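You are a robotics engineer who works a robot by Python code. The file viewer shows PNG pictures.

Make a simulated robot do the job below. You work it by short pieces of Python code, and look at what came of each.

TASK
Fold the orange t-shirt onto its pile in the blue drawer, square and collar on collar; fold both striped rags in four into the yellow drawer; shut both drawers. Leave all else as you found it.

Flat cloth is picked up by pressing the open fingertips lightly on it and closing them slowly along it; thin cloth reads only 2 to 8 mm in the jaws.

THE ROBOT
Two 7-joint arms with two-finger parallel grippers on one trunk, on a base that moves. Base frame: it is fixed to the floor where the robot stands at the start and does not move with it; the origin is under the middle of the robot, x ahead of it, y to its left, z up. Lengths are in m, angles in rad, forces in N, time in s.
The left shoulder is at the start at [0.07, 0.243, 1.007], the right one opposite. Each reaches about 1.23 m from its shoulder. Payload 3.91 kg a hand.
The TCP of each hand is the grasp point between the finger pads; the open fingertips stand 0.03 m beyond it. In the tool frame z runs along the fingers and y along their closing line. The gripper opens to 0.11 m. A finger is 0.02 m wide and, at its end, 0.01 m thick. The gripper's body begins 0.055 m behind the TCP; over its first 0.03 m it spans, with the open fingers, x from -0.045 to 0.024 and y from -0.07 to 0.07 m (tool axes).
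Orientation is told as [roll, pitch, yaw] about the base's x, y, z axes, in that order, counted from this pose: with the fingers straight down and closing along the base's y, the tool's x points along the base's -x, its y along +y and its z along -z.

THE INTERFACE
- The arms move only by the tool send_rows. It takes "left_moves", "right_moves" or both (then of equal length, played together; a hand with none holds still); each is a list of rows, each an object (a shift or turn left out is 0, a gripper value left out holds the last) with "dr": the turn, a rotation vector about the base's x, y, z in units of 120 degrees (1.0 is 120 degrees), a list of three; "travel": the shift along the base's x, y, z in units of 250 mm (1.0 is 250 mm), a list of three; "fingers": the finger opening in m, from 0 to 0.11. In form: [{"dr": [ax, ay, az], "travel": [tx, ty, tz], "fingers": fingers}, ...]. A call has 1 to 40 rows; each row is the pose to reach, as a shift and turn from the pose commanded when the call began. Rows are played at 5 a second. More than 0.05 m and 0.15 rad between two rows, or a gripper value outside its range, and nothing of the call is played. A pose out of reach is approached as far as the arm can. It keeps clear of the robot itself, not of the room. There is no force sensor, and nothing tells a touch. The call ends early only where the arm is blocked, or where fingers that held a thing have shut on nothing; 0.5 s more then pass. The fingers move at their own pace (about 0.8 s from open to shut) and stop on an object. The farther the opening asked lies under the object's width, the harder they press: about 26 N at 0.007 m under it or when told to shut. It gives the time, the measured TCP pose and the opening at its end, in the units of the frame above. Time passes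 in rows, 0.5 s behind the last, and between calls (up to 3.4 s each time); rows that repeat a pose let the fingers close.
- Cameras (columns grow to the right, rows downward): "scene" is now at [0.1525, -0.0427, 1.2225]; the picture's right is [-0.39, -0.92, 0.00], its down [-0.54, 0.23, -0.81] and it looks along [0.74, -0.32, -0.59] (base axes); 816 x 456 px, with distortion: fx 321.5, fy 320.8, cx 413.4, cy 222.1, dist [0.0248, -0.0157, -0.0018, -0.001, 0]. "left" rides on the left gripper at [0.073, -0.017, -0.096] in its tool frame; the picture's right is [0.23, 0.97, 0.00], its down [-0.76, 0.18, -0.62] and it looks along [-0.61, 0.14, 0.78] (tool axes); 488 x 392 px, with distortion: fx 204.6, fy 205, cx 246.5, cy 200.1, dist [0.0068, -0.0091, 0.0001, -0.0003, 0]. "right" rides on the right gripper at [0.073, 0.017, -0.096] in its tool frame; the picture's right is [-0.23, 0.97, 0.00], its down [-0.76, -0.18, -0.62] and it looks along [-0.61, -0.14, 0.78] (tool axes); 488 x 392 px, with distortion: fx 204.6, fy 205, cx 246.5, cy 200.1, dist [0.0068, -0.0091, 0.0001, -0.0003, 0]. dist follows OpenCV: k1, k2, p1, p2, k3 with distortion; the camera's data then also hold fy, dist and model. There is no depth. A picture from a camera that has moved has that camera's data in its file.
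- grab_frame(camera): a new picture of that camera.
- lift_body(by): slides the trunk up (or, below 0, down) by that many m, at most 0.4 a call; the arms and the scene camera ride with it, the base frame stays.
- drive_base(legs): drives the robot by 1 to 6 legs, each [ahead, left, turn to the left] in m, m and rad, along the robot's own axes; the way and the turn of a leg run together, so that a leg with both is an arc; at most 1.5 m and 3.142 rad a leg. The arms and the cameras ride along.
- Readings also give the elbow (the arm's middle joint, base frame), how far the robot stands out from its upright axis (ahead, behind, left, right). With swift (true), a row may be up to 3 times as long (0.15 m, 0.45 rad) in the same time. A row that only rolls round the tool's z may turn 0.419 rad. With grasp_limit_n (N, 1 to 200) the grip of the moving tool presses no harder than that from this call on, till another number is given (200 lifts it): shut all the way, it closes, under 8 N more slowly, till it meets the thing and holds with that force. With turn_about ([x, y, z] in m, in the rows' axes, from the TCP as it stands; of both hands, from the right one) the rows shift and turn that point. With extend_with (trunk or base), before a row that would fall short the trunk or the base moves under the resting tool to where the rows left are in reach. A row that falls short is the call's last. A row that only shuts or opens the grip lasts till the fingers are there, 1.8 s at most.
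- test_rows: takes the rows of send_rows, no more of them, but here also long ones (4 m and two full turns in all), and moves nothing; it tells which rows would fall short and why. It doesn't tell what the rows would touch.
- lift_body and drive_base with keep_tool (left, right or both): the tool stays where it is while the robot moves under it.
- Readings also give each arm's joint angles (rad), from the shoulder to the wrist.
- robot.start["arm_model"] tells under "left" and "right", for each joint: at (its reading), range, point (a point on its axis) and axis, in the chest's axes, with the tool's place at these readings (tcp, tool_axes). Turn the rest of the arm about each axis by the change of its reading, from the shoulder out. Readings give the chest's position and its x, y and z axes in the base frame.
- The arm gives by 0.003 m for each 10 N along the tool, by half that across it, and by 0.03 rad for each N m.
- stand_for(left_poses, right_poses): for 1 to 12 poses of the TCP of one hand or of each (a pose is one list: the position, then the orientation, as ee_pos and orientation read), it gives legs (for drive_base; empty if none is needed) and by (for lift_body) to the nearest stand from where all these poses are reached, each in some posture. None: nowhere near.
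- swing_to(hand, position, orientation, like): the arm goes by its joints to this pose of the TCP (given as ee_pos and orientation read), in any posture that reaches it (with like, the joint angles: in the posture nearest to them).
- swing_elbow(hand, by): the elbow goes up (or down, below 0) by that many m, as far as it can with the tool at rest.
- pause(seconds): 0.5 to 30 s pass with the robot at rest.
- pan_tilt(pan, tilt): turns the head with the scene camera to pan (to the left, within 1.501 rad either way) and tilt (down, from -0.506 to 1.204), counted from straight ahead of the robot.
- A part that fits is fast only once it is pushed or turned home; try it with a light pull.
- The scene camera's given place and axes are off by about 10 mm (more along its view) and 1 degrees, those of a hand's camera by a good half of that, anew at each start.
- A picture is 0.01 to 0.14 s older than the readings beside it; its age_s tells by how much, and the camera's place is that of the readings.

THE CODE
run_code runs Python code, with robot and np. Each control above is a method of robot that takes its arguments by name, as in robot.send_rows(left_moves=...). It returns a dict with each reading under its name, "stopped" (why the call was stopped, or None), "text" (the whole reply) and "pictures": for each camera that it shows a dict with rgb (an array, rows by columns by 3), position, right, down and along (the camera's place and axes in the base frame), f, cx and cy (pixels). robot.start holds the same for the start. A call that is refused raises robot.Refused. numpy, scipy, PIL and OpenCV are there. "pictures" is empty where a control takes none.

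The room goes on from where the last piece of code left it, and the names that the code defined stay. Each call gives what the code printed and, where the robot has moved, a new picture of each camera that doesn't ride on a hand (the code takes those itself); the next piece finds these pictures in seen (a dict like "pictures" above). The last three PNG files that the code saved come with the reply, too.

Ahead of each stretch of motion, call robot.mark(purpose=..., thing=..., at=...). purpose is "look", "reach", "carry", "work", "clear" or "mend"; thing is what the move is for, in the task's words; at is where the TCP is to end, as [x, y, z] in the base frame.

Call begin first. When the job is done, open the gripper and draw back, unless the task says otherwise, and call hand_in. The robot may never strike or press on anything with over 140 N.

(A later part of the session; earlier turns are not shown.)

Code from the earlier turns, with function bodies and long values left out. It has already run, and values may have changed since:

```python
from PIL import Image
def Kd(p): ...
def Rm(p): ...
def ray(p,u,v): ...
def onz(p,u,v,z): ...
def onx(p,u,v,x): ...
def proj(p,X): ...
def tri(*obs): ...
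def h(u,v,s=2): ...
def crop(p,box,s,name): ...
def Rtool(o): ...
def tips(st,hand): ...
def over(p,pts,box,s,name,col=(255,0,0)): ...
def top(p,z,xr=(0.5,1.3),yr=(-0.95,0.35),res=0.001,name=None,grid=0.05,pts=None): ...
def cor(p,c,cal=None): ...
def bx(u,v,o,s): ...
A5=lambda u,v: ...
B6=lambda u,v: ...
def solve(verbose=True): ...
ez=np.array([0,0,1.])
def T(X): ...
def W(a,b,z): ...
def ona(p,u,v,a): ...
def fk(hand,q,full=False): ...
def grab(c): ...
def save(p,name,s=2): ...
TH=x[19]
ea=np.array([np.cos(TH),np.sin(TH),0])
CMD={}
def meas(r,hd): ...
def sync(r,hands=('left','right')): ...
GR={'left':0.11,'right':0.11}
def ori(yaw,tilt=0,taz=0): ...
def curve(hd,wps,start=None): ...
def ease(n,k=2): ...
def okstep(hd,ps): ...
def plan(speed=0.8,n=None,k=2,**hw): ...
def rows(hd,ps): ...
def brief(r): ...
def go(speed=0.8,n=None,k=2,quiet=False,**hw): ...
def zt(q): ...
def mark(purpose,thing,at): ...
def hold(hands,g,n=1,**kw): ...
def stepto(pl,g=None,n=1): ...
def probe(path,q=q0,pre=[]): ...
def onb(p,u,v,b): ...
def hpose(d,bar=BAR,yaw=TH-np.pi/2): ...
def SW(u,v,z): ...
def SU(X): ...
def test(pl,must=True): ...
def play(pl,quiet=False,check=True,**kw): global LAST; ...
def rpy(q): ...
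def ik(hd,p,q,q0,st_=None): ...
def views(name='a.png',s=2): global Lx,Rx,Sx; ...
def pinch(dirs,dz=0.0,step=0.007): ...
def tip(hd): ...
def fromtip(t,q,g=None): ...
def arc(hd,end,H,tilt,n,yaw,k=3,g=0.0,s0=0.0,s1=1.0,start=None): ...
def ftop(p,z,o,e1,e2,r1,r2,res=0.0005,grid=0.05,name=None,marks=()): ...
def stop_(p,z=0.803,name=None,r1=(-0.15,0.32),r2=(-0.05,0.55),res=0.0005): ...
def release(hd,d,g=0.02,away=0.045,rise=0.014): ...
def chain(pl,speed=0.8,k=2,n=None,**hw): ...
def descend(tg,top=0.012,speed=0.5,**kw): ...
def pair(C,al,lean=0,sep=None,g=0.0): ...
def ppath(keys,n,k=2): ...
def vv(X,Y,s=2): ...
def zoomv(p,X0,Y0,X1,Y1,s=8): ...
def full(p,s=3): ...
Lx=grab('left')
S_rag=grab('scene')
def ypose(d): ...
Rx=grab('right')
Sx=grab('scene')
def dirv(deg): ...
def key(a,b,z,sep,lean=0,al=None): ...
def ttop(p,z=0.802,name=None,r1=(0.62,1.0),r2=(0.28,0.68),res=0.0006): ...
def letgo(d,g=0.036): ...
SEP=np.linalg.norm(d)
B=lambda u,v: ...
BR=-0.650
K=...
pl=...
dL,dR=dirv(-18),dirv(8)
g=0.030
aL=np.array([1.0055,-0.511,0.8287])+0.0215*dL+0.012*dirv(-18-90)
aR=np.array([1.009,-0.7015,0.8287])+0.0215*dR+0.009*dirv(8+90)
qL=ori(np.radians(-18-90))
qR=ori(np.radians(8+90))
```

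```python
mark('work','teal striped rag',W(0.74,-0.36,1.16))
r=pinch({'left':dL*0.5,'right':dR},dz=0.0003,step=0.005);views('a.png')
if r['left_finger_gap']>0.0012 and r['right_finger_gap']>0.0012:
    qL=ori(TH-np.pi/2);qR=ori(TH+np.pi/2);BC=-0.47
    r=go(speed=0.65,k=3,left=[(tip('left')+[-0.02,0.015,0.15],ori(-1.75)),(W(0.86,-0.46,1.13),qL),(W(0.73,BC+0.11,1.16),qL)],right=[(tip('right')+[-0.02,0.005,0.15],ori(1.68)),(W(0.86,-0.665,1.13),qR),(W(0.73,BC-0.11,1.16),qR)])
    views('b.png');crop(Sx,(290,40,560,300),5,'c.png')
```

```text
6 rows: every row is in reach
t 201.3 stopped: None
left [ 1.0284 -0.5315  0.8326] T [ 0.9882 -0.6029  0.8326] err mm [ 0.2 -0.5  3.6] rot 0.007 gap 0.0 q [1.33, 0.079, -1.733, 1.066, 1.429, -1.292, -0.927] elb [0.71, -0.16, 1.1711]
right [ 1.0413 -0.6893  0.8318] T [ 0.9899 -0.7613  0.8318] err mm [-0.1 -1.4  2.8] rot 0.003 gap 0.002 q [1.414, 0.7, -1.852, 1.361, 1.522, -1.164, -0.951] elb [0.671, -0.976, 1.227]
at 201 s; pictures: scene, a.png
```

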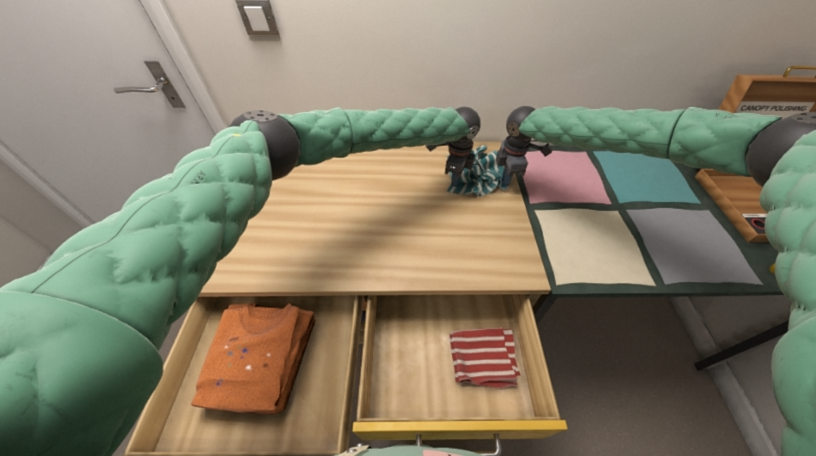

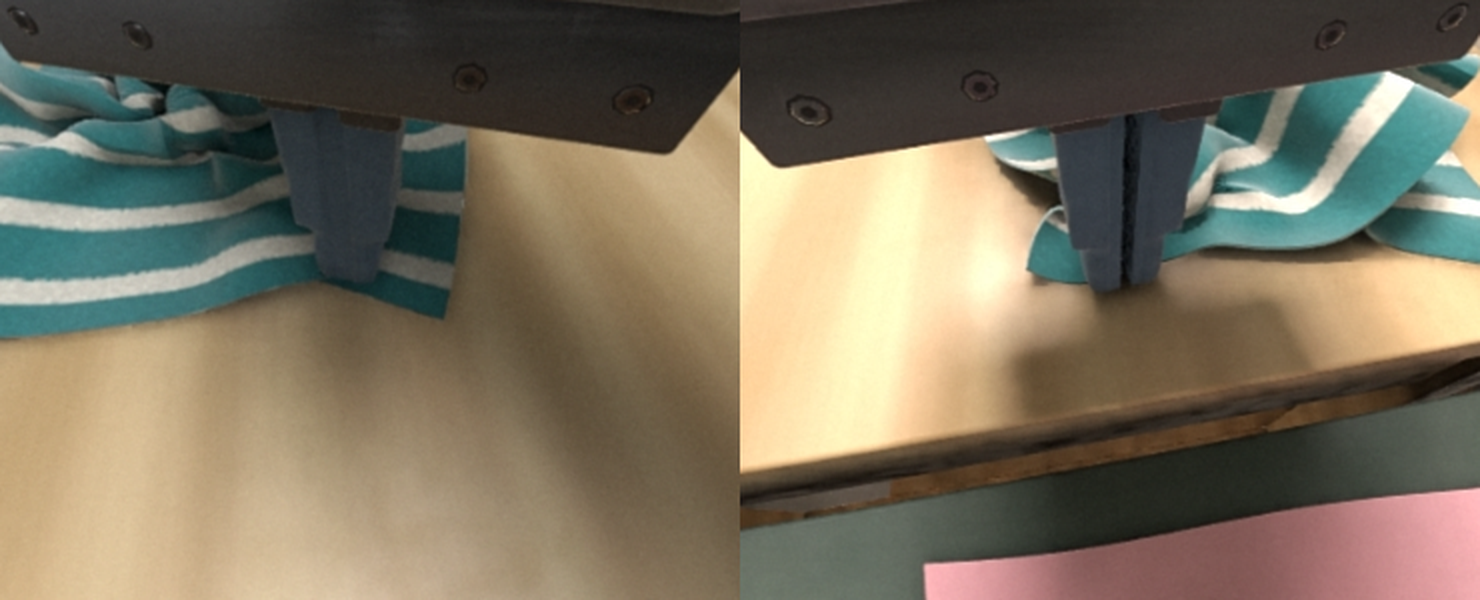

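```python
Image.fromarray(zoomv(Rx,960,110,1300,320,8)).save('a.png');Image.fromarray(zoomv(Lx,150,110,490,340,8)).save('b.png')
print(onz(Lx,*vv(445,319),0.802),onz(Rx,*vv(1028,270),0.802),tip('left'),tip('right'))
crop(Sx,(435,140,540,205),12,'c.png')
```

```text
[ 0.99994354 -0.50587841  0.802     ] [ 1.01034398 -0.68979387  0.802     ] [ 1.02818361 -0.5309879   0.799     ] [ 1.04141656 -0.6878557   0.799     ]
at 201 s; pictures: a.png, b.png, c.png
```

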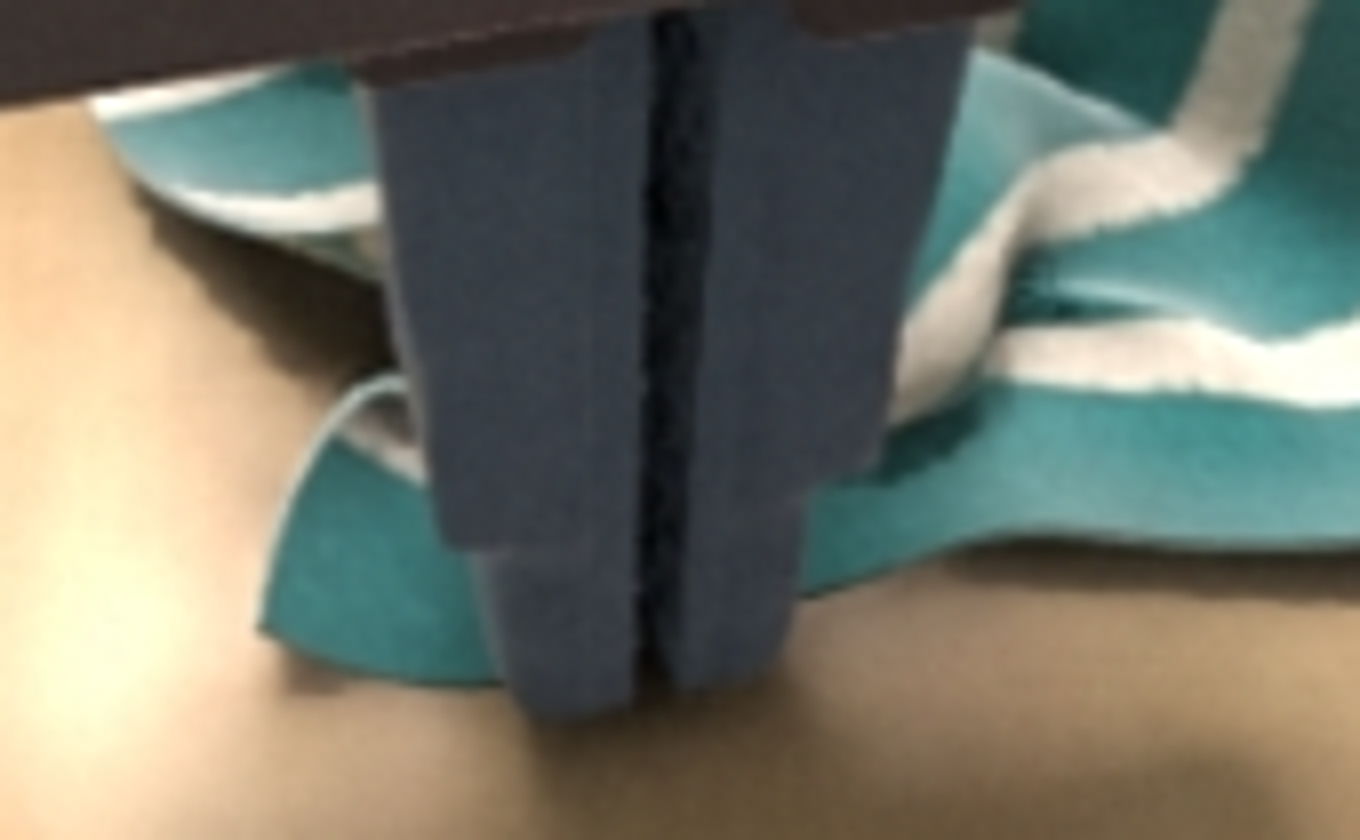

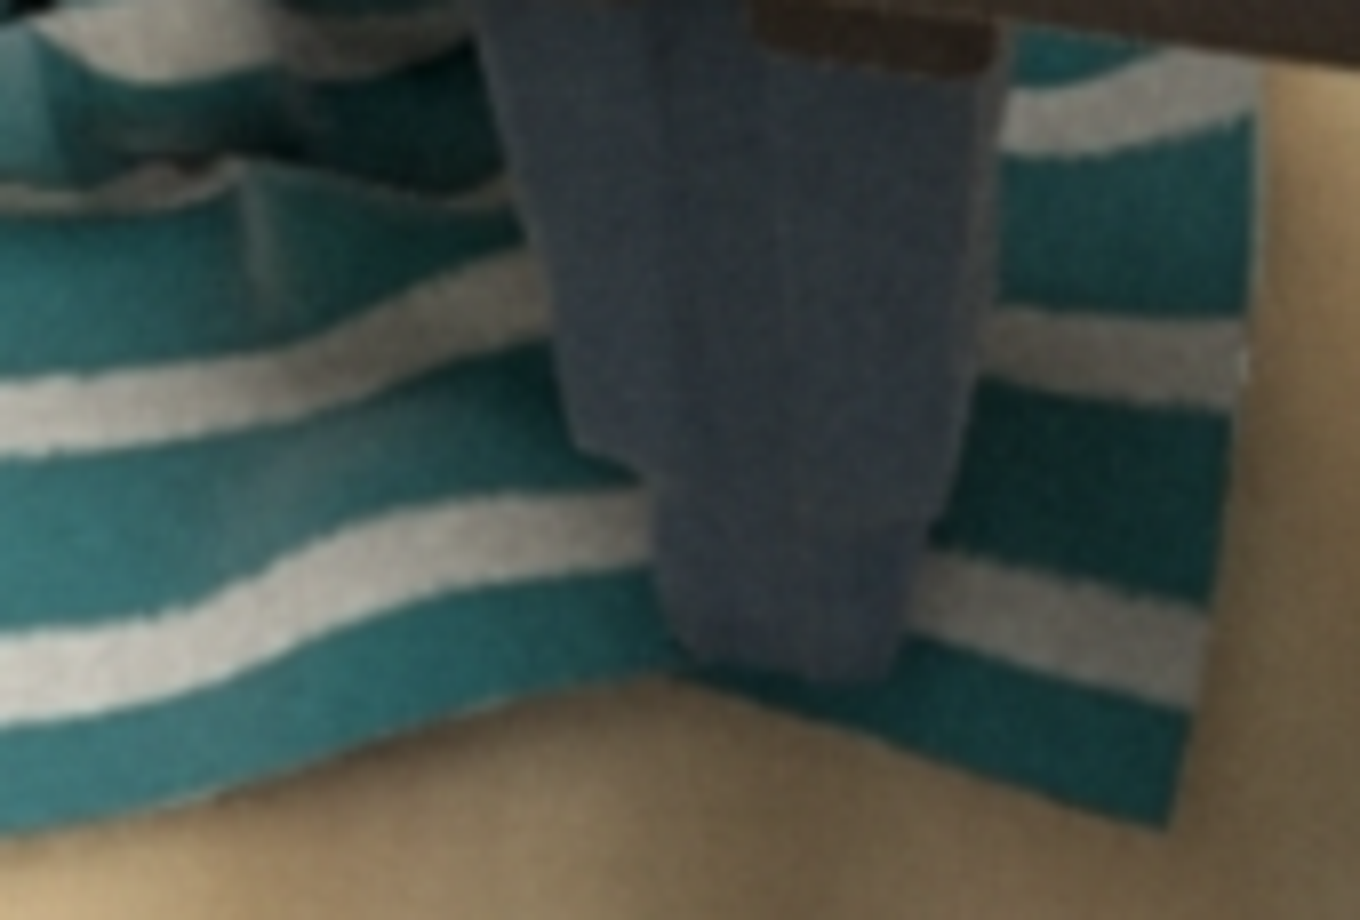

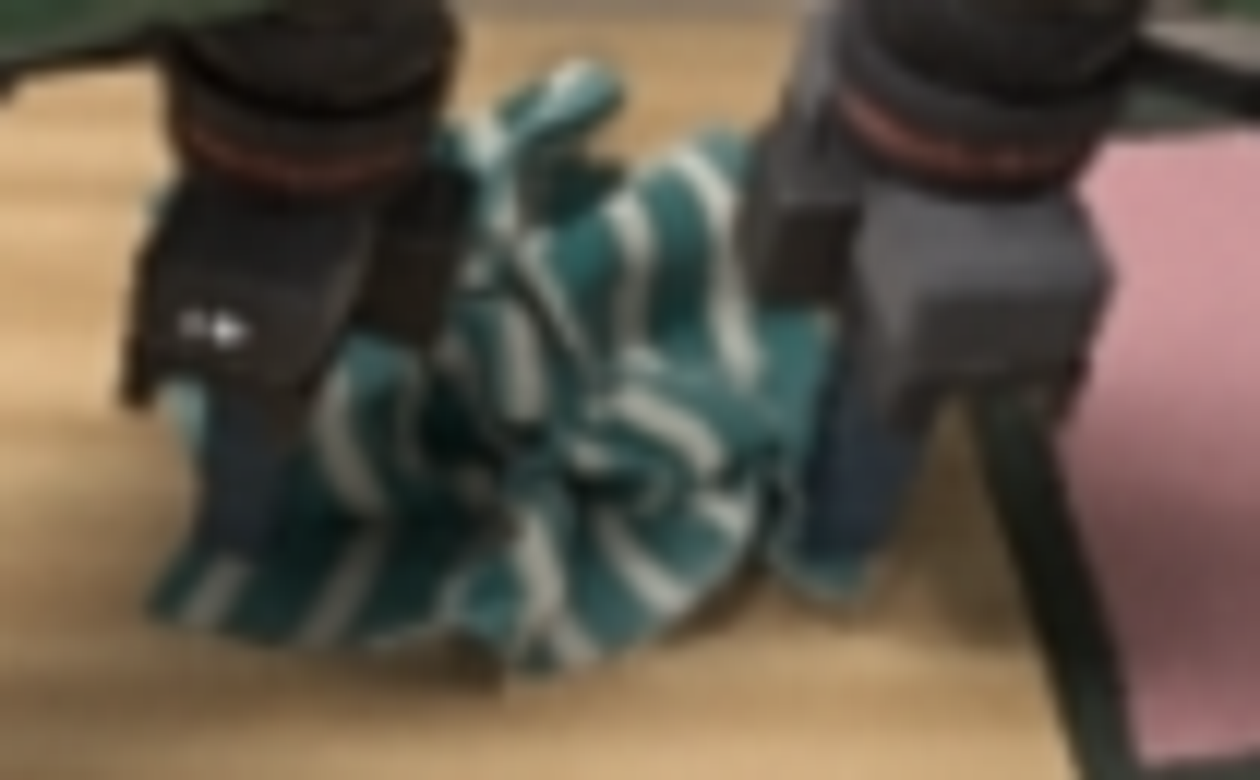

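```python
p,q=CMD['left']
mark('mend','teal striped rag',[1.02,-0.525,0.86])
go(n=5,k=1,left=[(p+[0,0,0.015],q,0.01),(p+[-0.012,0.008,0.035],q,0.03)])
views('a.png');top(Lx,0.802,xr=(0.98,1.09),yr=(-0.59,-0.48),res=0.00012,name='b.png',grid=0.01);
```

```text
5 rows: every row is in reach
t 202.8 stopped: None
left [ 1.0167 -0.5226  0.8636] T [ 0.9772 -0.5932  0.8636] err mm [ 0.5  0.4 -0.4] rot 0.004 gap 0.0299 q [1.368, 0.126, -1.731, 1.164, 1.445, -1.314, -0.885] elb [0.7129, -0.134, 1.1911]
right [ 1.0417 -0.6893  0.8318] T [ 0.9903 -0.7613  0.8318] err mm [ 0.3 -1.4  2.8] rot 0.004 gap 0.002 q [1.414, 0.702, -1.852, 1.365, 1.518, -1.162, -0.949] elb [0.671, -0.977, 1.228]
at 203 s; pictures: scene, a.png, b.png
```

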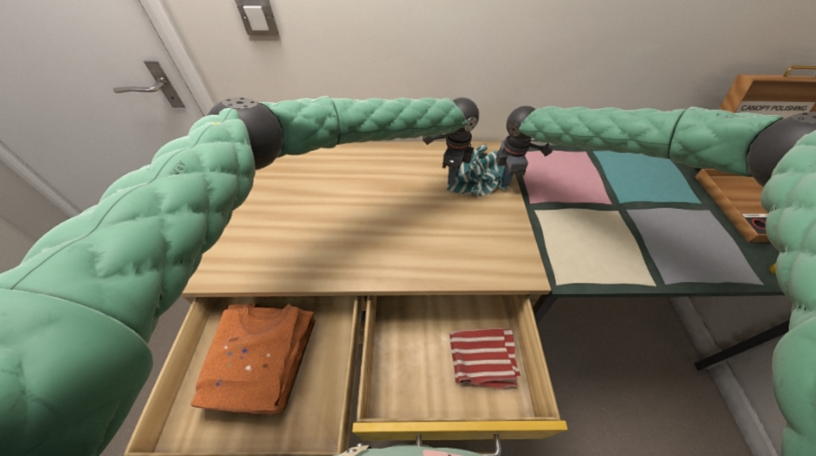

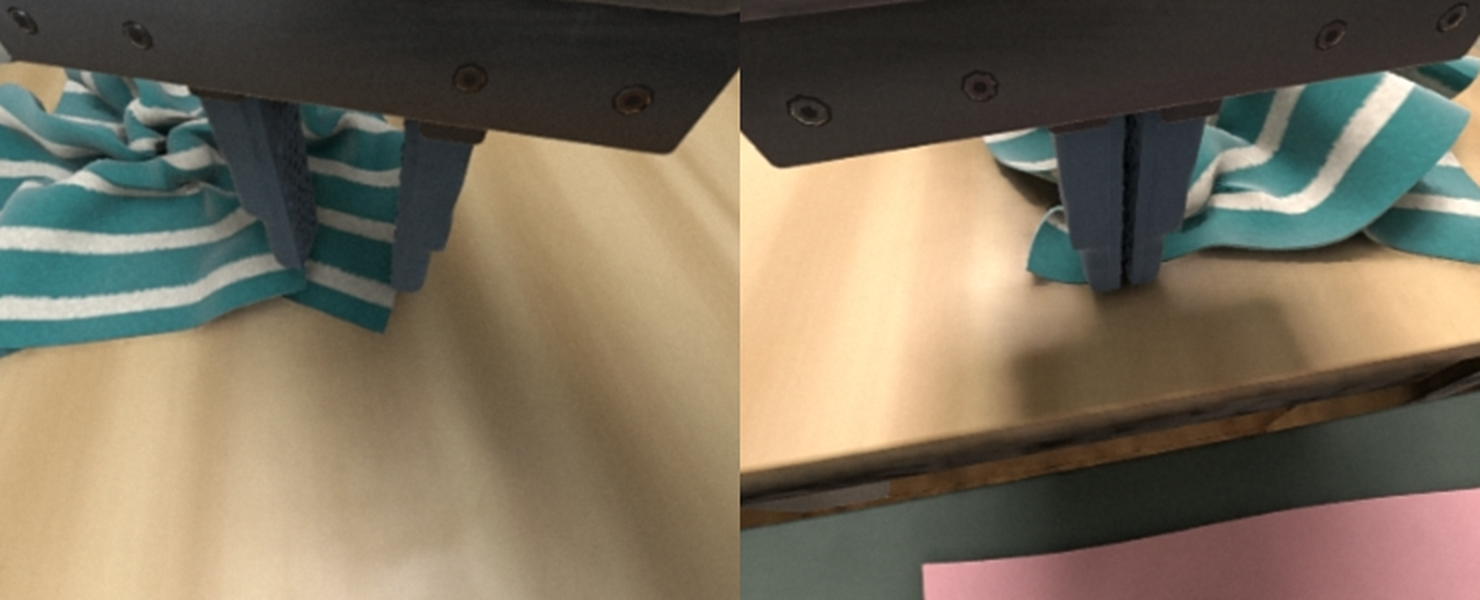

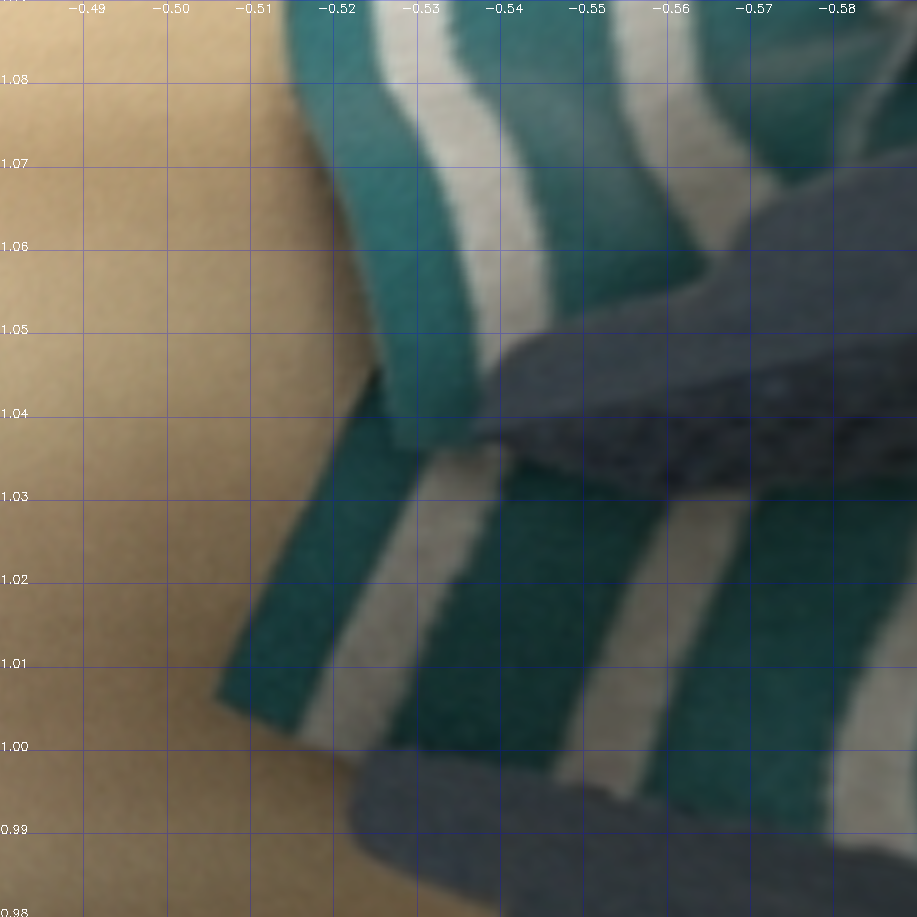

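```python
dL=dirv(-25);qL=ori(np.radians(-25-90));cL=np.array([1.0065,-0.506,0.8292])
a0=cL+0.012*dirv(-25-90)+(0.018-0.019)*dL
mark('mend','teal striped rag',a0-dL*0.045)
pl=plan(n=4,k=1,left=[(a0+ez*0.012,qL,0.03)])
pl['left']+=[(a0+ez*.004,qL,.03),(a0,qL,.03)]+[(a0-dL*d,qL,.03) for d in (0.003,0.012,0.024,0.036,0.044,0.046)]
e=a0-dL*0.046
pl['left']+=[(e+ez*.008,qL,.03),(e+ez*.02+dL*.008,qL,.032),(e+ez*.024+dL*.02,qL,.032)]
play(pl)
views('a.png');top(Lx,0.802,xr=(0.94,1.07),yr=(-0.59,-0.46),res=0.00015,name='b.png',grid=0.01);
```

```text
15 rows: every row is in reach
t 206.1 stopped: None
left [ 0.977  -0.5054  0.853 ] T [ 0.9388 -0.5733  0.853 ] err mm [ 0.   0.1 -0.2] rot 0.003 gap 0.033 q [1.367, 0.194, -1.758, 1.304, 1.421, -1.295, -0.925] elb [0.706, -0.098, 1.191]
right [ 1.0417 -0.6893  0.8318] T [ 0.9903 -0.7613  0.8318] err mm [ 0.3 -1.4  2.8] rot 0.005 gap 0.002 q [1.414, 0.702, -1.852, 1.363, 1.52, -1.162, -0.949] elb [0.671, -0.977, 1.228]
at 206 s; pictures: scene, a.png, b.png
```

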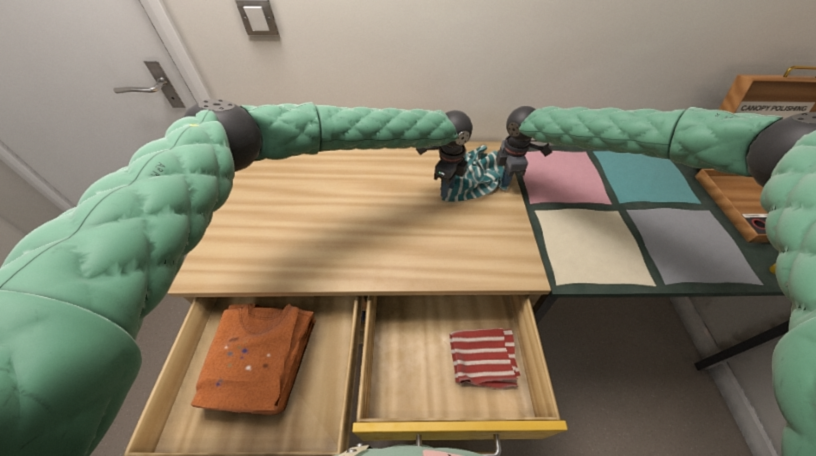

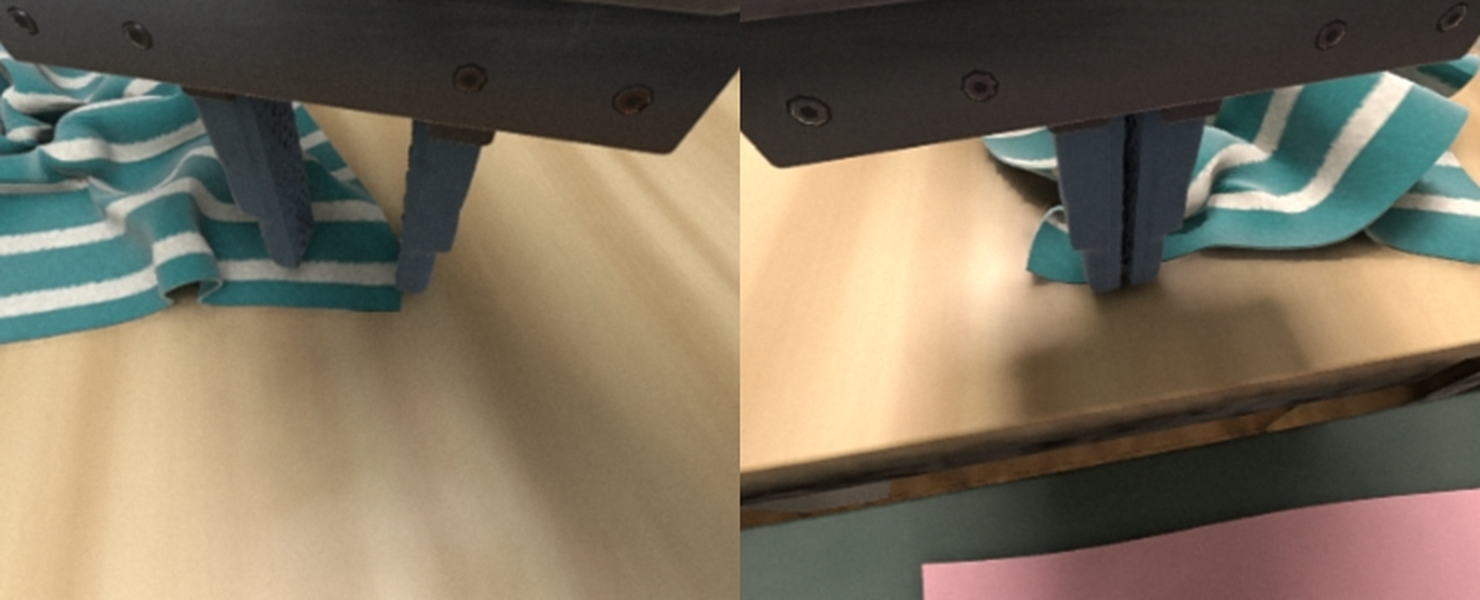

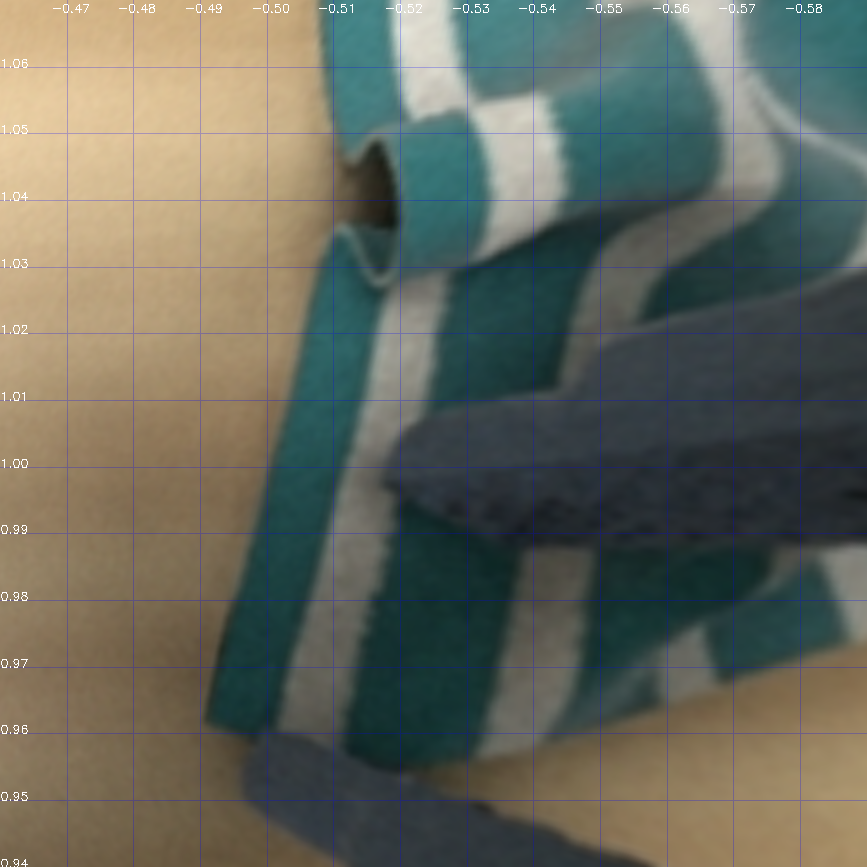

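```python
import inspect
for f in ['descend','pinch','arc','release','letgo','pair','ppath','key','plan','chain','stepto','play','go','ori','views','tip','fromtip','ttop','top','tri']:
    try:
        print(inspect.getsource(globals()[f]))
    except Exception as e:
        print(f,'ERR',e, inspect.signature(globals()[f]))
views('v')
print(CMD,GR)
```

```text
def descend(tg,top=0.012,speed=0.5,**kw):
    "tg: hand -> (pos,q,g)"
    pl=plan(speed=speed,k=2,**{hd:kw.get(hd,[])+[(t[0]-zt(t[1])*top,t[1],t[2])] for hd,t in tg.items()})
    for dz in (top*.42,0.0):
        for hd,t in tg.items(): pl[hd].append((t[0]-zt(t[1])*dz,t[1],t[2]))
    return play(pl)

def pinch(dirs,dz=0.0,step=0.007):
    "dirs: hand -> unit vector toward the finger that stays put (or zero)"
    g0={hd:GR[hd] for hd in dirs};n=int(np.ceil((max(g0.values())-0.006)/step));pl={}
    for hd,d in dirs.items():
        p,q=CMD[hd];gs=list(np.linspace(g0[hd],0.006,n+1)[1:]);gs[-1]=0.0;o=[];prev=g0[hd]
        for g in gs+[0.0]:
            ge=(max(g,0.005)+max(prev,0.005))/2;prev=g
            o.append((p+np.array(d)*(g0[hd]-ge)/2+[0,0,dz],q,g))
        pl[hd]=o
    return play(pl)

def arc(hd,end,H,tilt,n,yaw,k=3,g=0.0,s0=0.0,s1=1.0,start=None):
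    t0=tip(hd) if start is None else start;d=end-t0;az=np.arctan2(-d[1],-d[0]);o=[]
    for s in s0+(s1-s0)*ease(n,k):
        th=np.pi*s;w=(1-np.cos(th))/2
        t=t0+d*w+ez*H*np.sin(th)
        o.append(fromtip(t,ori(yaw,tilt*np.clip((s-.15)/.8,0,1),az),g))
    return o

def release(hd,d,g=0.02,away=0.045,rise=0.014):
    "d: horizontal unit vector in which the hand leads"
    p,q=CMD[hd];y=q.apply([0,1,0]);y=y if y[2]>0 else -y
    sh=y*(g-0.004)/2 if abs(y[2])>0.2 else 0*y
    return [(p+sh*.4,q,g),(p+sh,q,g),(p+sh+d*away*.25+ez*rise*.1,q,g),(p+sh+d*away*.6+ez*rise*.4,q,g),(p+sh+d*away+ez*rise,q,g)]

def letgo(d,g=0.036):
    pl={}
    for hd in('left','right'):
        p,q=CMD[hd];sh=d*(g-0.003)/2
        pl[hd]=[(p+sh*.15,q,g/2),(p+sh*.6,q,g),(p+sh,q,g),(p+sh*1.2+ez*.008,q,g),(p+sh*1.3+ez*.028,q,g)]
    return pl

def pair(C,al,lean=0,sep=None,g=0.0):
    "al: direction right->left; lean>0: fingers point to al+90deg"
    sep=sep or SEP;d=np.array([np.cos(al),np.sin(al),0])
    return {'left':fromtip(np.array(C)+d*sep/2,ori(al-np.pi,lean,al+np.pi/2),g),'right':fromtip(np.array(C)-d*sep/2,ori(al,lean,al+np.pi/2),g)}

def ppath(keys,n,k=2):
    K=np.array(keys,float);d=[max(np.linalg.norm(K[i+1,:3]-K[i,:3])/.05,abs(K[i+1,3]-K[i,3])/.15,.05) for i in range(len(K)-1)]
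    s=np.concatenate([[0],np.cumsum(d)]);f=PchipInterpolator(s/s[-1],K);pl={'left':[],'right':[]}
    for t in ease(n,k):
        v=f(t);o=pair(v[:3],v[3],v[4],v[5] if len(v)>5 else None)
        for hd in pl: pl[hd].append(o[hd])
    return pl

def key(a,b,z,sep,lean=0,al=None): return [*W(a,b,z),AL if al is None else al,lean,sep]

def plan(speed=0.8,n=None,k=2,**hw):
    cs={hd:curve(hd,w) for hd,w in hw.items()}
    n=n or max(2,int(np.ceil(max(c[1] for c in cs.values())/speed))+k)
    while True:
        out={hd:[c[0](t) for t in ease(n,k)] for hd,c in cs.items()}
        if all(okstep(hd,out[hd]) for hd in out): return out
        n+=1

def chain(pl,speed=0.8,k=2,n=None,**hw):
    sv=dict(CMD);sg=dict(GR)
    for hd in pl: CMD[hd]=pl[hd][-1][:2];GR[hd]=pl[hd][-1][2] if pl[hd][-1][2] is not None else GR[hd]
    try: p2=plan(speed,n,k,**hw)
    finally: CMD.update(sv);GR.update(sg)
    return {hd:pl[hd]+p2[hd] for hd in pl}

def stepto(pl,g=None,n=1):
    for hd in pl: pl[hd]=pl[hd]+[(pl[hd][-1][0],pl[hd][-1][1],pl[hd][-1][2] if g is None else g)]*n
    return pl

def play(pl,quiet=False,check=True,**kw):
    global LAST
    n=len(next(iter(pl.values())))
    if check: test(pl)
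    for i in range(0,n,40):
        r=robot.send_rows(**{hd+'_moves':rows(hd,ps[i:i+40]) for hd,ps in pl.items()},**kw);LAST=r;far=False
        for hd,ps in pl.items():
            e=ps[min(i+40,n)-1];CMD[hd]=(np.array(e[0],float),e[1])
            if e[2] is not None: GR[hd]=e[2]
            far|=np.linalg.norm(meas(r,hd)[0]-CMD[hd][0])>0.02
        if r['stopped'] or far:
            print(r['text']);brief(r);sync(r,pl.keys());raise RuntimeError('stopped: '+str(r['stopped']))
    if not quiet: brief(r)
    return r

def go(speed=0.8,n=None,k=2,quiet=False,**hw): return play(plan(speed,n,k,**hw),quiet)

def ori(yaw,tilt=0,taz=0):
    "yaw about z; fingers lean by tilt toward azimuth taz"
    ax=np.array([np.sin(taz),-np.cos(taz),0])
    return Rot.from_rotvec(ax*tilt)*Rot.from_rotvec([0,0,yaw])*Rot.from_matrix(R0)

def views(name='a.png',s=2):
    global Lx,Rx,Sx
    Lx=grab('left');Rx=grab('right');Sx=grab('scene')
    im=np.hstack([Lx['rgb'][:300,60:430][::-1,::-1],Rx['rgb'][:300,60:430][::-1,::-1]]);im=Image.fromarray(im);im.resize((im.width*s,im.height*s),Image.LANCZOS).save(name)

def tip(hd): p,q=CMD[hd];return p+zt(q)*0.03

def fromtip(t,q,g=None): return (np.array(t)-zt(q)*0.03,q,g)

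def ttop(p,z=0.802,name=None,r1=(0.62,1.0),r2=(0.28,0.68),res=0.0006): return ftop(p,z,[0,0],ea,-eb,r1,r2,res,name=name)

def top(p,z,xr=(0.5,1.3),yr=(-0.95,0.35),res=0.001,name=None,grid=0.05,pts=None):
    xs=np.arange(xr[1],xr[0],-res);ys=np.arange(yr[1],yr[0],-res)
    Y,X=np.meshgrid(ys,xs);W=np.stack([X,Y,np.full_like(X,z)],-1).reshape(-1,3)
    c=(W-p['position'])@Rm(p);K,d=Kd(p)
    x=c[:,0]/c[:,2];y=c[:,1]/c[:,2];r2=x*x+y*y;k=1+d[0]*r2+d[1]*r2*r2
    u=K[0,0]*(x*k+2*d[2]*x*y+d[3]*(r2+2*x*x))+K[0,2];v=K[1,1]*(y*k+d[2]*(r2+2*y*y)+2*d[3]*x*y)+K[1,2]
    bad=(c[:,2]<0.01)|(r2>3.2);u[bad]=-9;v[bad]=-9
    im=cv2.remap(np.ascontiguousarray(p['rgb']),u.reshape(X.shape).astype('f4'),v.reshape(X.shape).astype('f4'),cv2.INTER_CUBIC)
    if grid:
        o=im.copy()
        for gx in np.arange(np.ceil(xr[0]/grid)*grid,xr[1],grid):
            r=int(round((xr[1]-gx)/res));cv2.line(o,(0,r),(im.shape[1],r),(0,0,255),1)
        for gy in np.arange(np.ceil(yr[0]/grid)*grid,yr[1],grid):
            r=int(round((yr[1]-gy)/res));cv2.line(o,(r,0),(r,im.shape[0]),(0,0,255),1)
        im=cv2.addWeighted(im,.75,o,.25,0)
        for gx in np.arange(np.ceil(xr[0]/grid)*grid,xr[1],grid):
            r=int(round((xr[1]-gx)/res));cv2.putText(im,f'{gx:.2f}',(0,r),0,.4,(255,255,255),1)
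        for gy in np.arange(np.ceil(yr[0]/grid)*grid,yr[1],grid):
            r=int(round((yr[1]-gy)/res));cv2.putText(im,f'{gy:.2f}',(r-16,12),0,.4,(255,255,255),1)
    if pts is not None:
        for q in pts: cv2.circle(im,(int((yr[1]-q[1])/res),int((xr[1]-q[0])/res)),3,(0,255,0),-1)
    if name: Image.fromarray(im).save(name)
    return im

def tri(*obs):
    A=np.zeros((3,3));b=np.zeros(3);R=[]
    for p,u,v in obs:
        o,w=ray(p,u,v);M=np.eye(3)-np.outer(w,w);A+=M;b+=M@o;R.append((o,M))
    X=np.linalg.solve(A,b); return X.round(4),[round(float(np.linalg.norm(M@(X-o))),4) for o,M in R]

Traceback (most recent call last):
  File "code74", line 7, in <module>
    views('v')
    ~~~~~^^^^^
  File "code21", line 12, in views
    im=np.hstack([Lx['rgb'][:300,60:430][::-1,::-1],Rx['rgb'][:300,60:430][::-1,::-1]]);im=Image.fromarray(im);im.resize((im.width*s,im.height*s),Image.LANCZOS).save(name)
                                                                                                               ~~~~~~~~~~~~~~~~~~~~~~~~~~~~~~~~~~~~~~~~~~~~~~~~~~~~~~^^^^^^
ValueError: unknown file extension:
at 206 s; pictures: none, as the robot has not moved
```

```python
views('v.png')
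Image.fromarray(Sx['rgb']).resize((1632,912),Image.LANCZOS).save('s.png')
top(Sx,0.802,(0.85,1.25),(-0.8,-0.35),0.0005,'t.png')
print(CMD,GR)
```

```text
{'left': (array([ 0.97695827, -0.505465  ,  0.8532    ]), Rotation.from_matrix(array([[ 0.42261826,  0.90630779,  0.        ],
                            [ 0.90630779, -0.42261826,  0.        ],
                            [ 0.        ,  0.        , -1.        ]]))), 'right': (array([ 1.04141656, -0.6878557 ,  0.829     ]), Rotation.from_matrix(array([[ 0.1391731 , -0.99026807,  0.        ],
                            [-0.99026807, -0.1391731 ,  0.        ],
                            [-0.        ,  0.        , -1.        ]])))} {'left': 0.032, 'right': 0.0}
at 206 s; pictures: v.png, s.png, t.png
```

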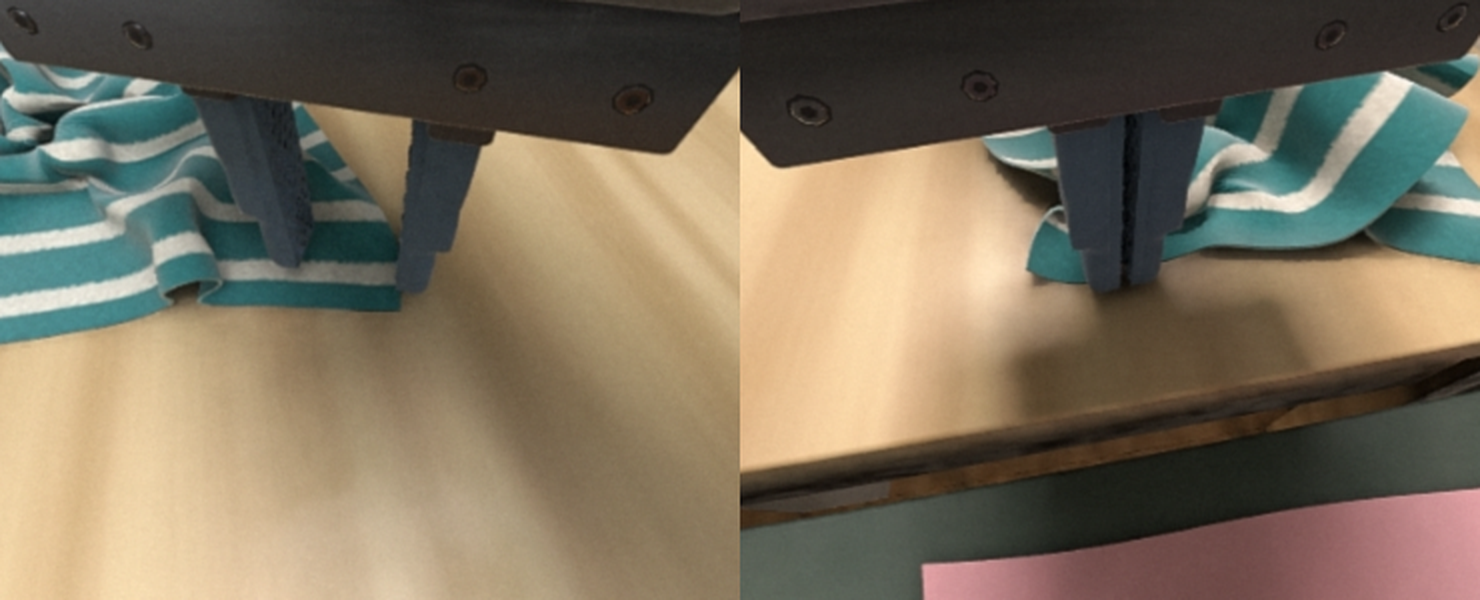

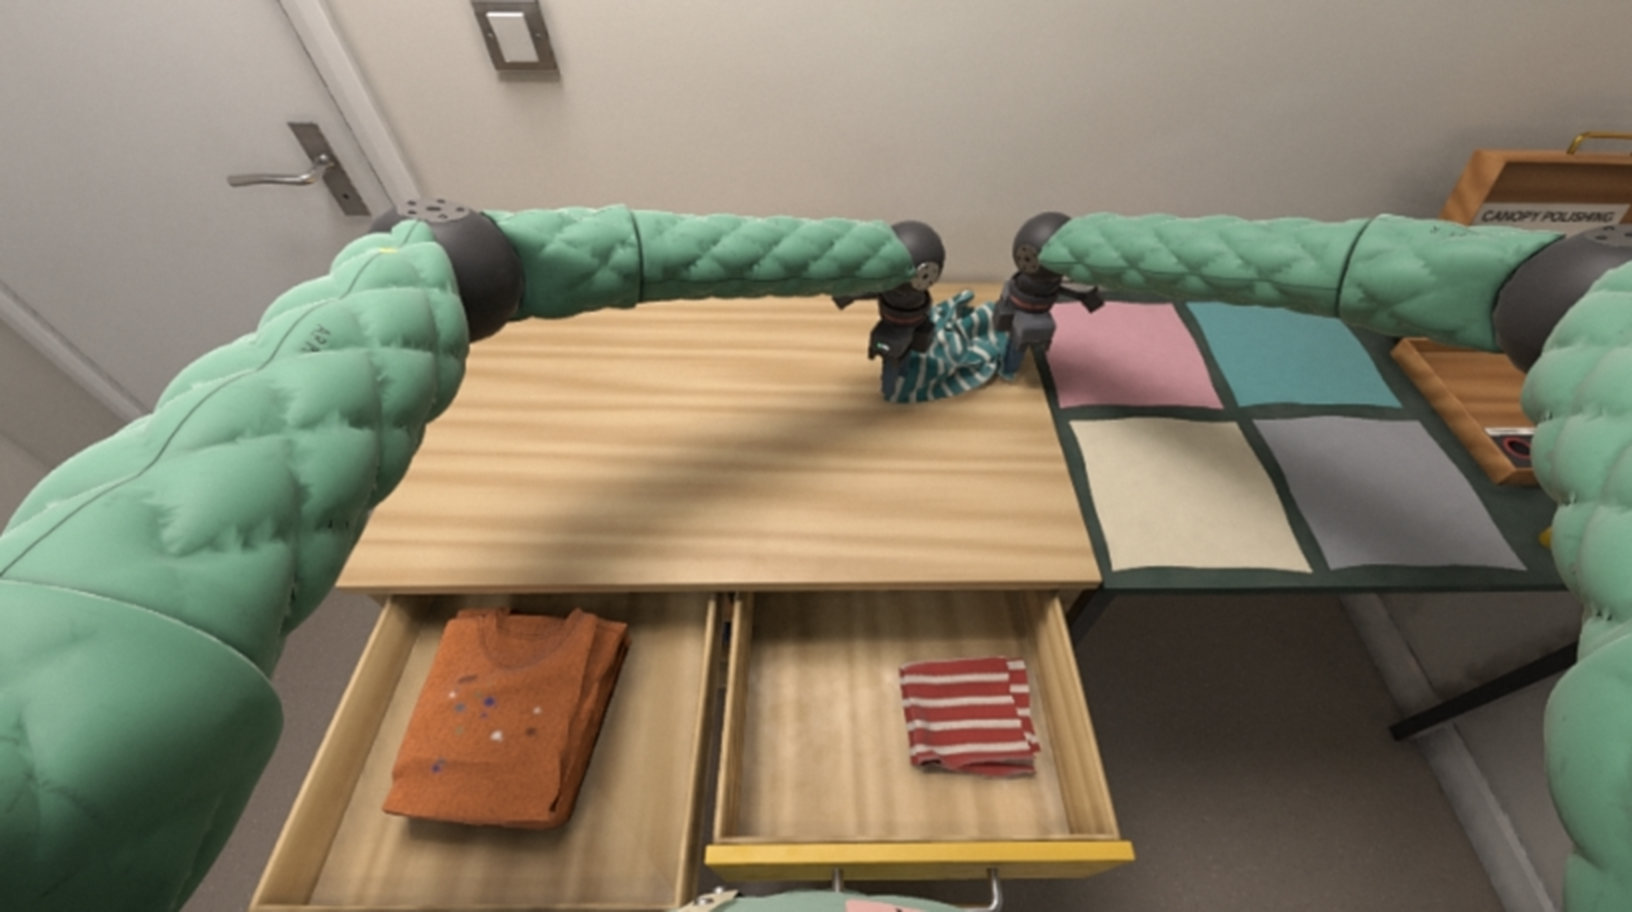

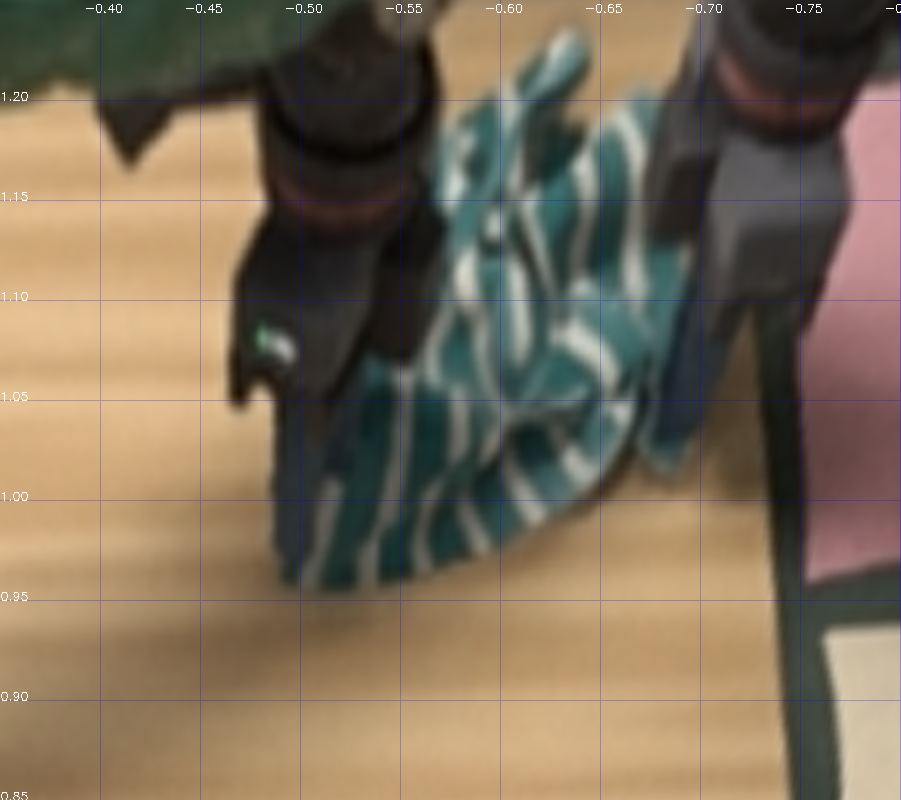

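```python
dL=dirv(-15); qL=ori(np.radians(-15-90)); aL=np.array([0.962,-0.491,0.8287])+0.023*dL+0.012*dirv(-105)
print(aL, dL)
mark('reach','teal striped rag, near-left corner',aL)
descend({'left':(aL,qL,0.032)})
pinch({'left':dL},step=0.006)
views('v.png')
```

```text
[ 0.98111047 -0.50854395  0.8287    ] [ 0.96592583 -0.25881905  0.        ]
7 rows: every row is in reach
t 208.1 stopped: None
left [ 0.9813 -0.5087  0.8317] T [ 0.9428 -0.5769  0.8317] err mm [ 0.2 -0.2  3. ] rot 0.006 gap 0.0303 q [1.342, 0.173, -1.765, 1.26, 1.407, -1.279, -0.764] elb [0.705, -0.109, 1.178]
right [ 1.0416 -0.6893  0.8318] T [ 0.9902 -0.7613  0.8318] err mm [ 0.2 -1.4  2.8] rot 0.004 gap 0.002 q [1.412, 0.7, -1.852, 1.361, 1.52, -1.162, -0.951] elb [0.6709, -0.977, 1.227]
6 rows: every row is in reach
t 209.6 stopped: None
left [ 0.9943 -0.5122  0.8316] T [ 0.9556 -0.5813  0.8316] err mm [ 0.1 -0.2  2.9] rot 0.007 gap 0.0031 q [1.339, 0.152, -1.754, 1.211, 1.415, -1.285, -0.803] elb [0.707, -0.12, 1.1761]
right [ 1.0416 -0.6893  0.8318] T [ 0.9902 -0.7613  0.8318] err mm [ 0.2 -1.4  2.8] rot 0.005 gap 0.002 q [1.412, 0.7, -1.852, 1.361, 1.52, -1.162, -0.951] elb [0.6709, -0.977, 1.227]
at 210 s; pictures: scene, v.png
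```

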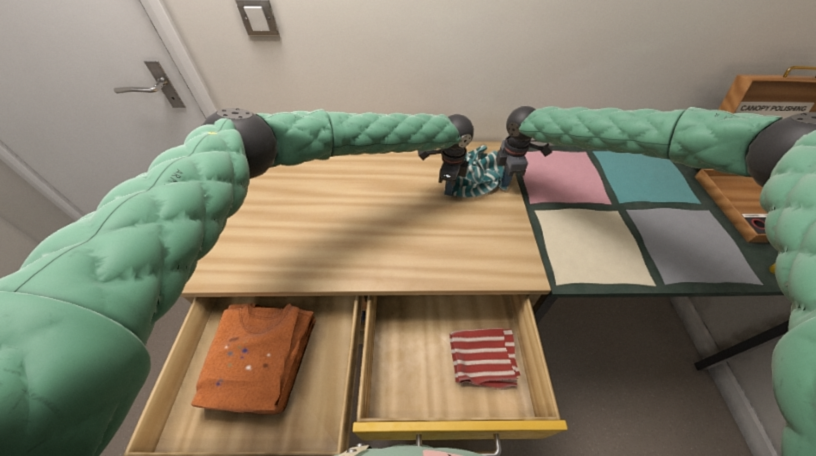

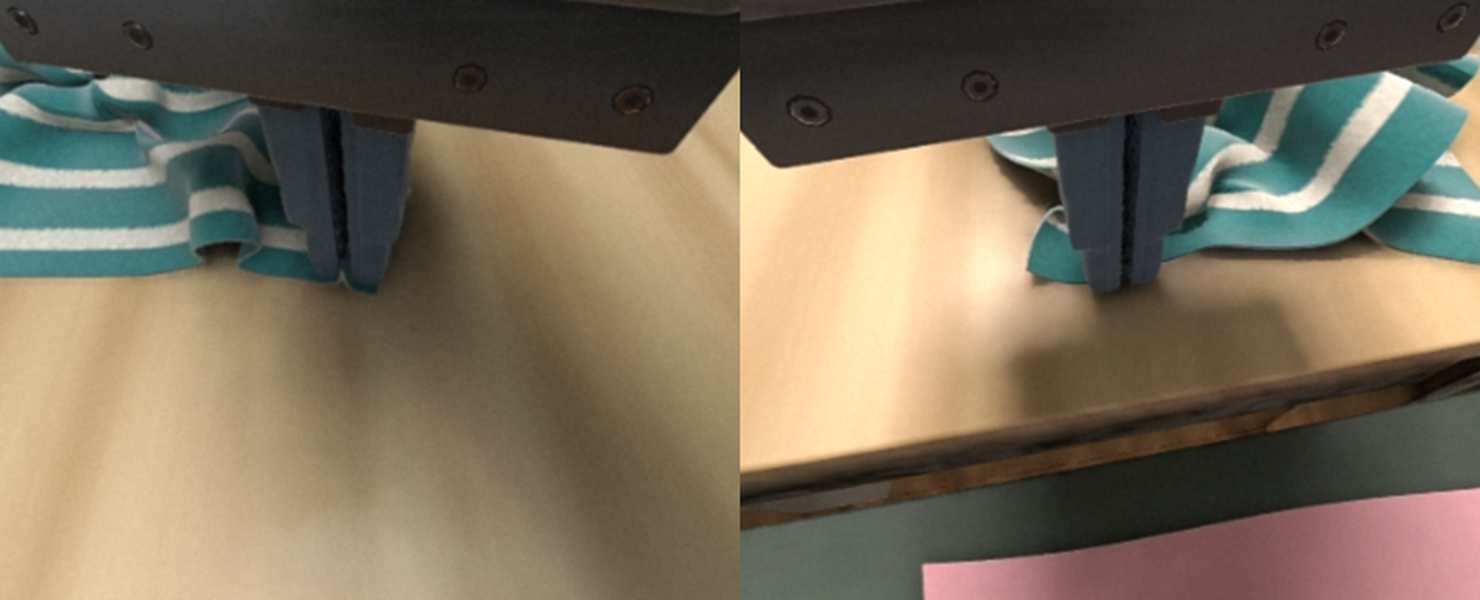

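```python
print(T(CMD['left'][0]),T(CMD['right'][0]))
pL=W(0.925,-0.535,0.895);pR=W(0.945,-0.735,0.895)
mark('carry','teal striped rag',(pL+pR)/2)
go(speed=0.5,left=[(CMD['left'][0]+[-0.002,0.002,0.02],CMD['left'][1],0.0),(pL,ori(TH-np.pi/2-0.15),0.0)],right=[(CMD['right'][0]+[-0.003,0.001,0.02],CMD['right'][1],0.0),(pR,ori(TH+np.pi/2+0.05),0.0)])
views('v.png')
crop(Sx,(380,100,600,250),5,'s.png')
```

```text
[ 0.9554 -0.5811  0.8287] [ 0.9901 -0.7598  0.829 ]
6 rows: every row is in reach
t 212.0 stopped: None
left [ 0.9602 -0.4682  0.8949] T [ 0.9247 -0.535   0.8949] err mm [-0.3  0.  -0.1] rot 0.005 gap 0.0031 q [1.403, 0.288, -1.733, 1.438, 1.422, -1.335, -0.539] elb [0.698, -0.048, 1.212]
right [ 0.9944 -0.6673  0.896 ] T [ 0.9447 -0.736   0.896 ] err mm [-0.2 -1.   1. ] rot 0.005 gap 0.002 q [1.492, 0.77, -1.852, 1.567, 1.503, -1.227, -0.808] elb [0.655, -1.007, 1.263]
at 212 s; pictures: scene, v.png, s.png
```

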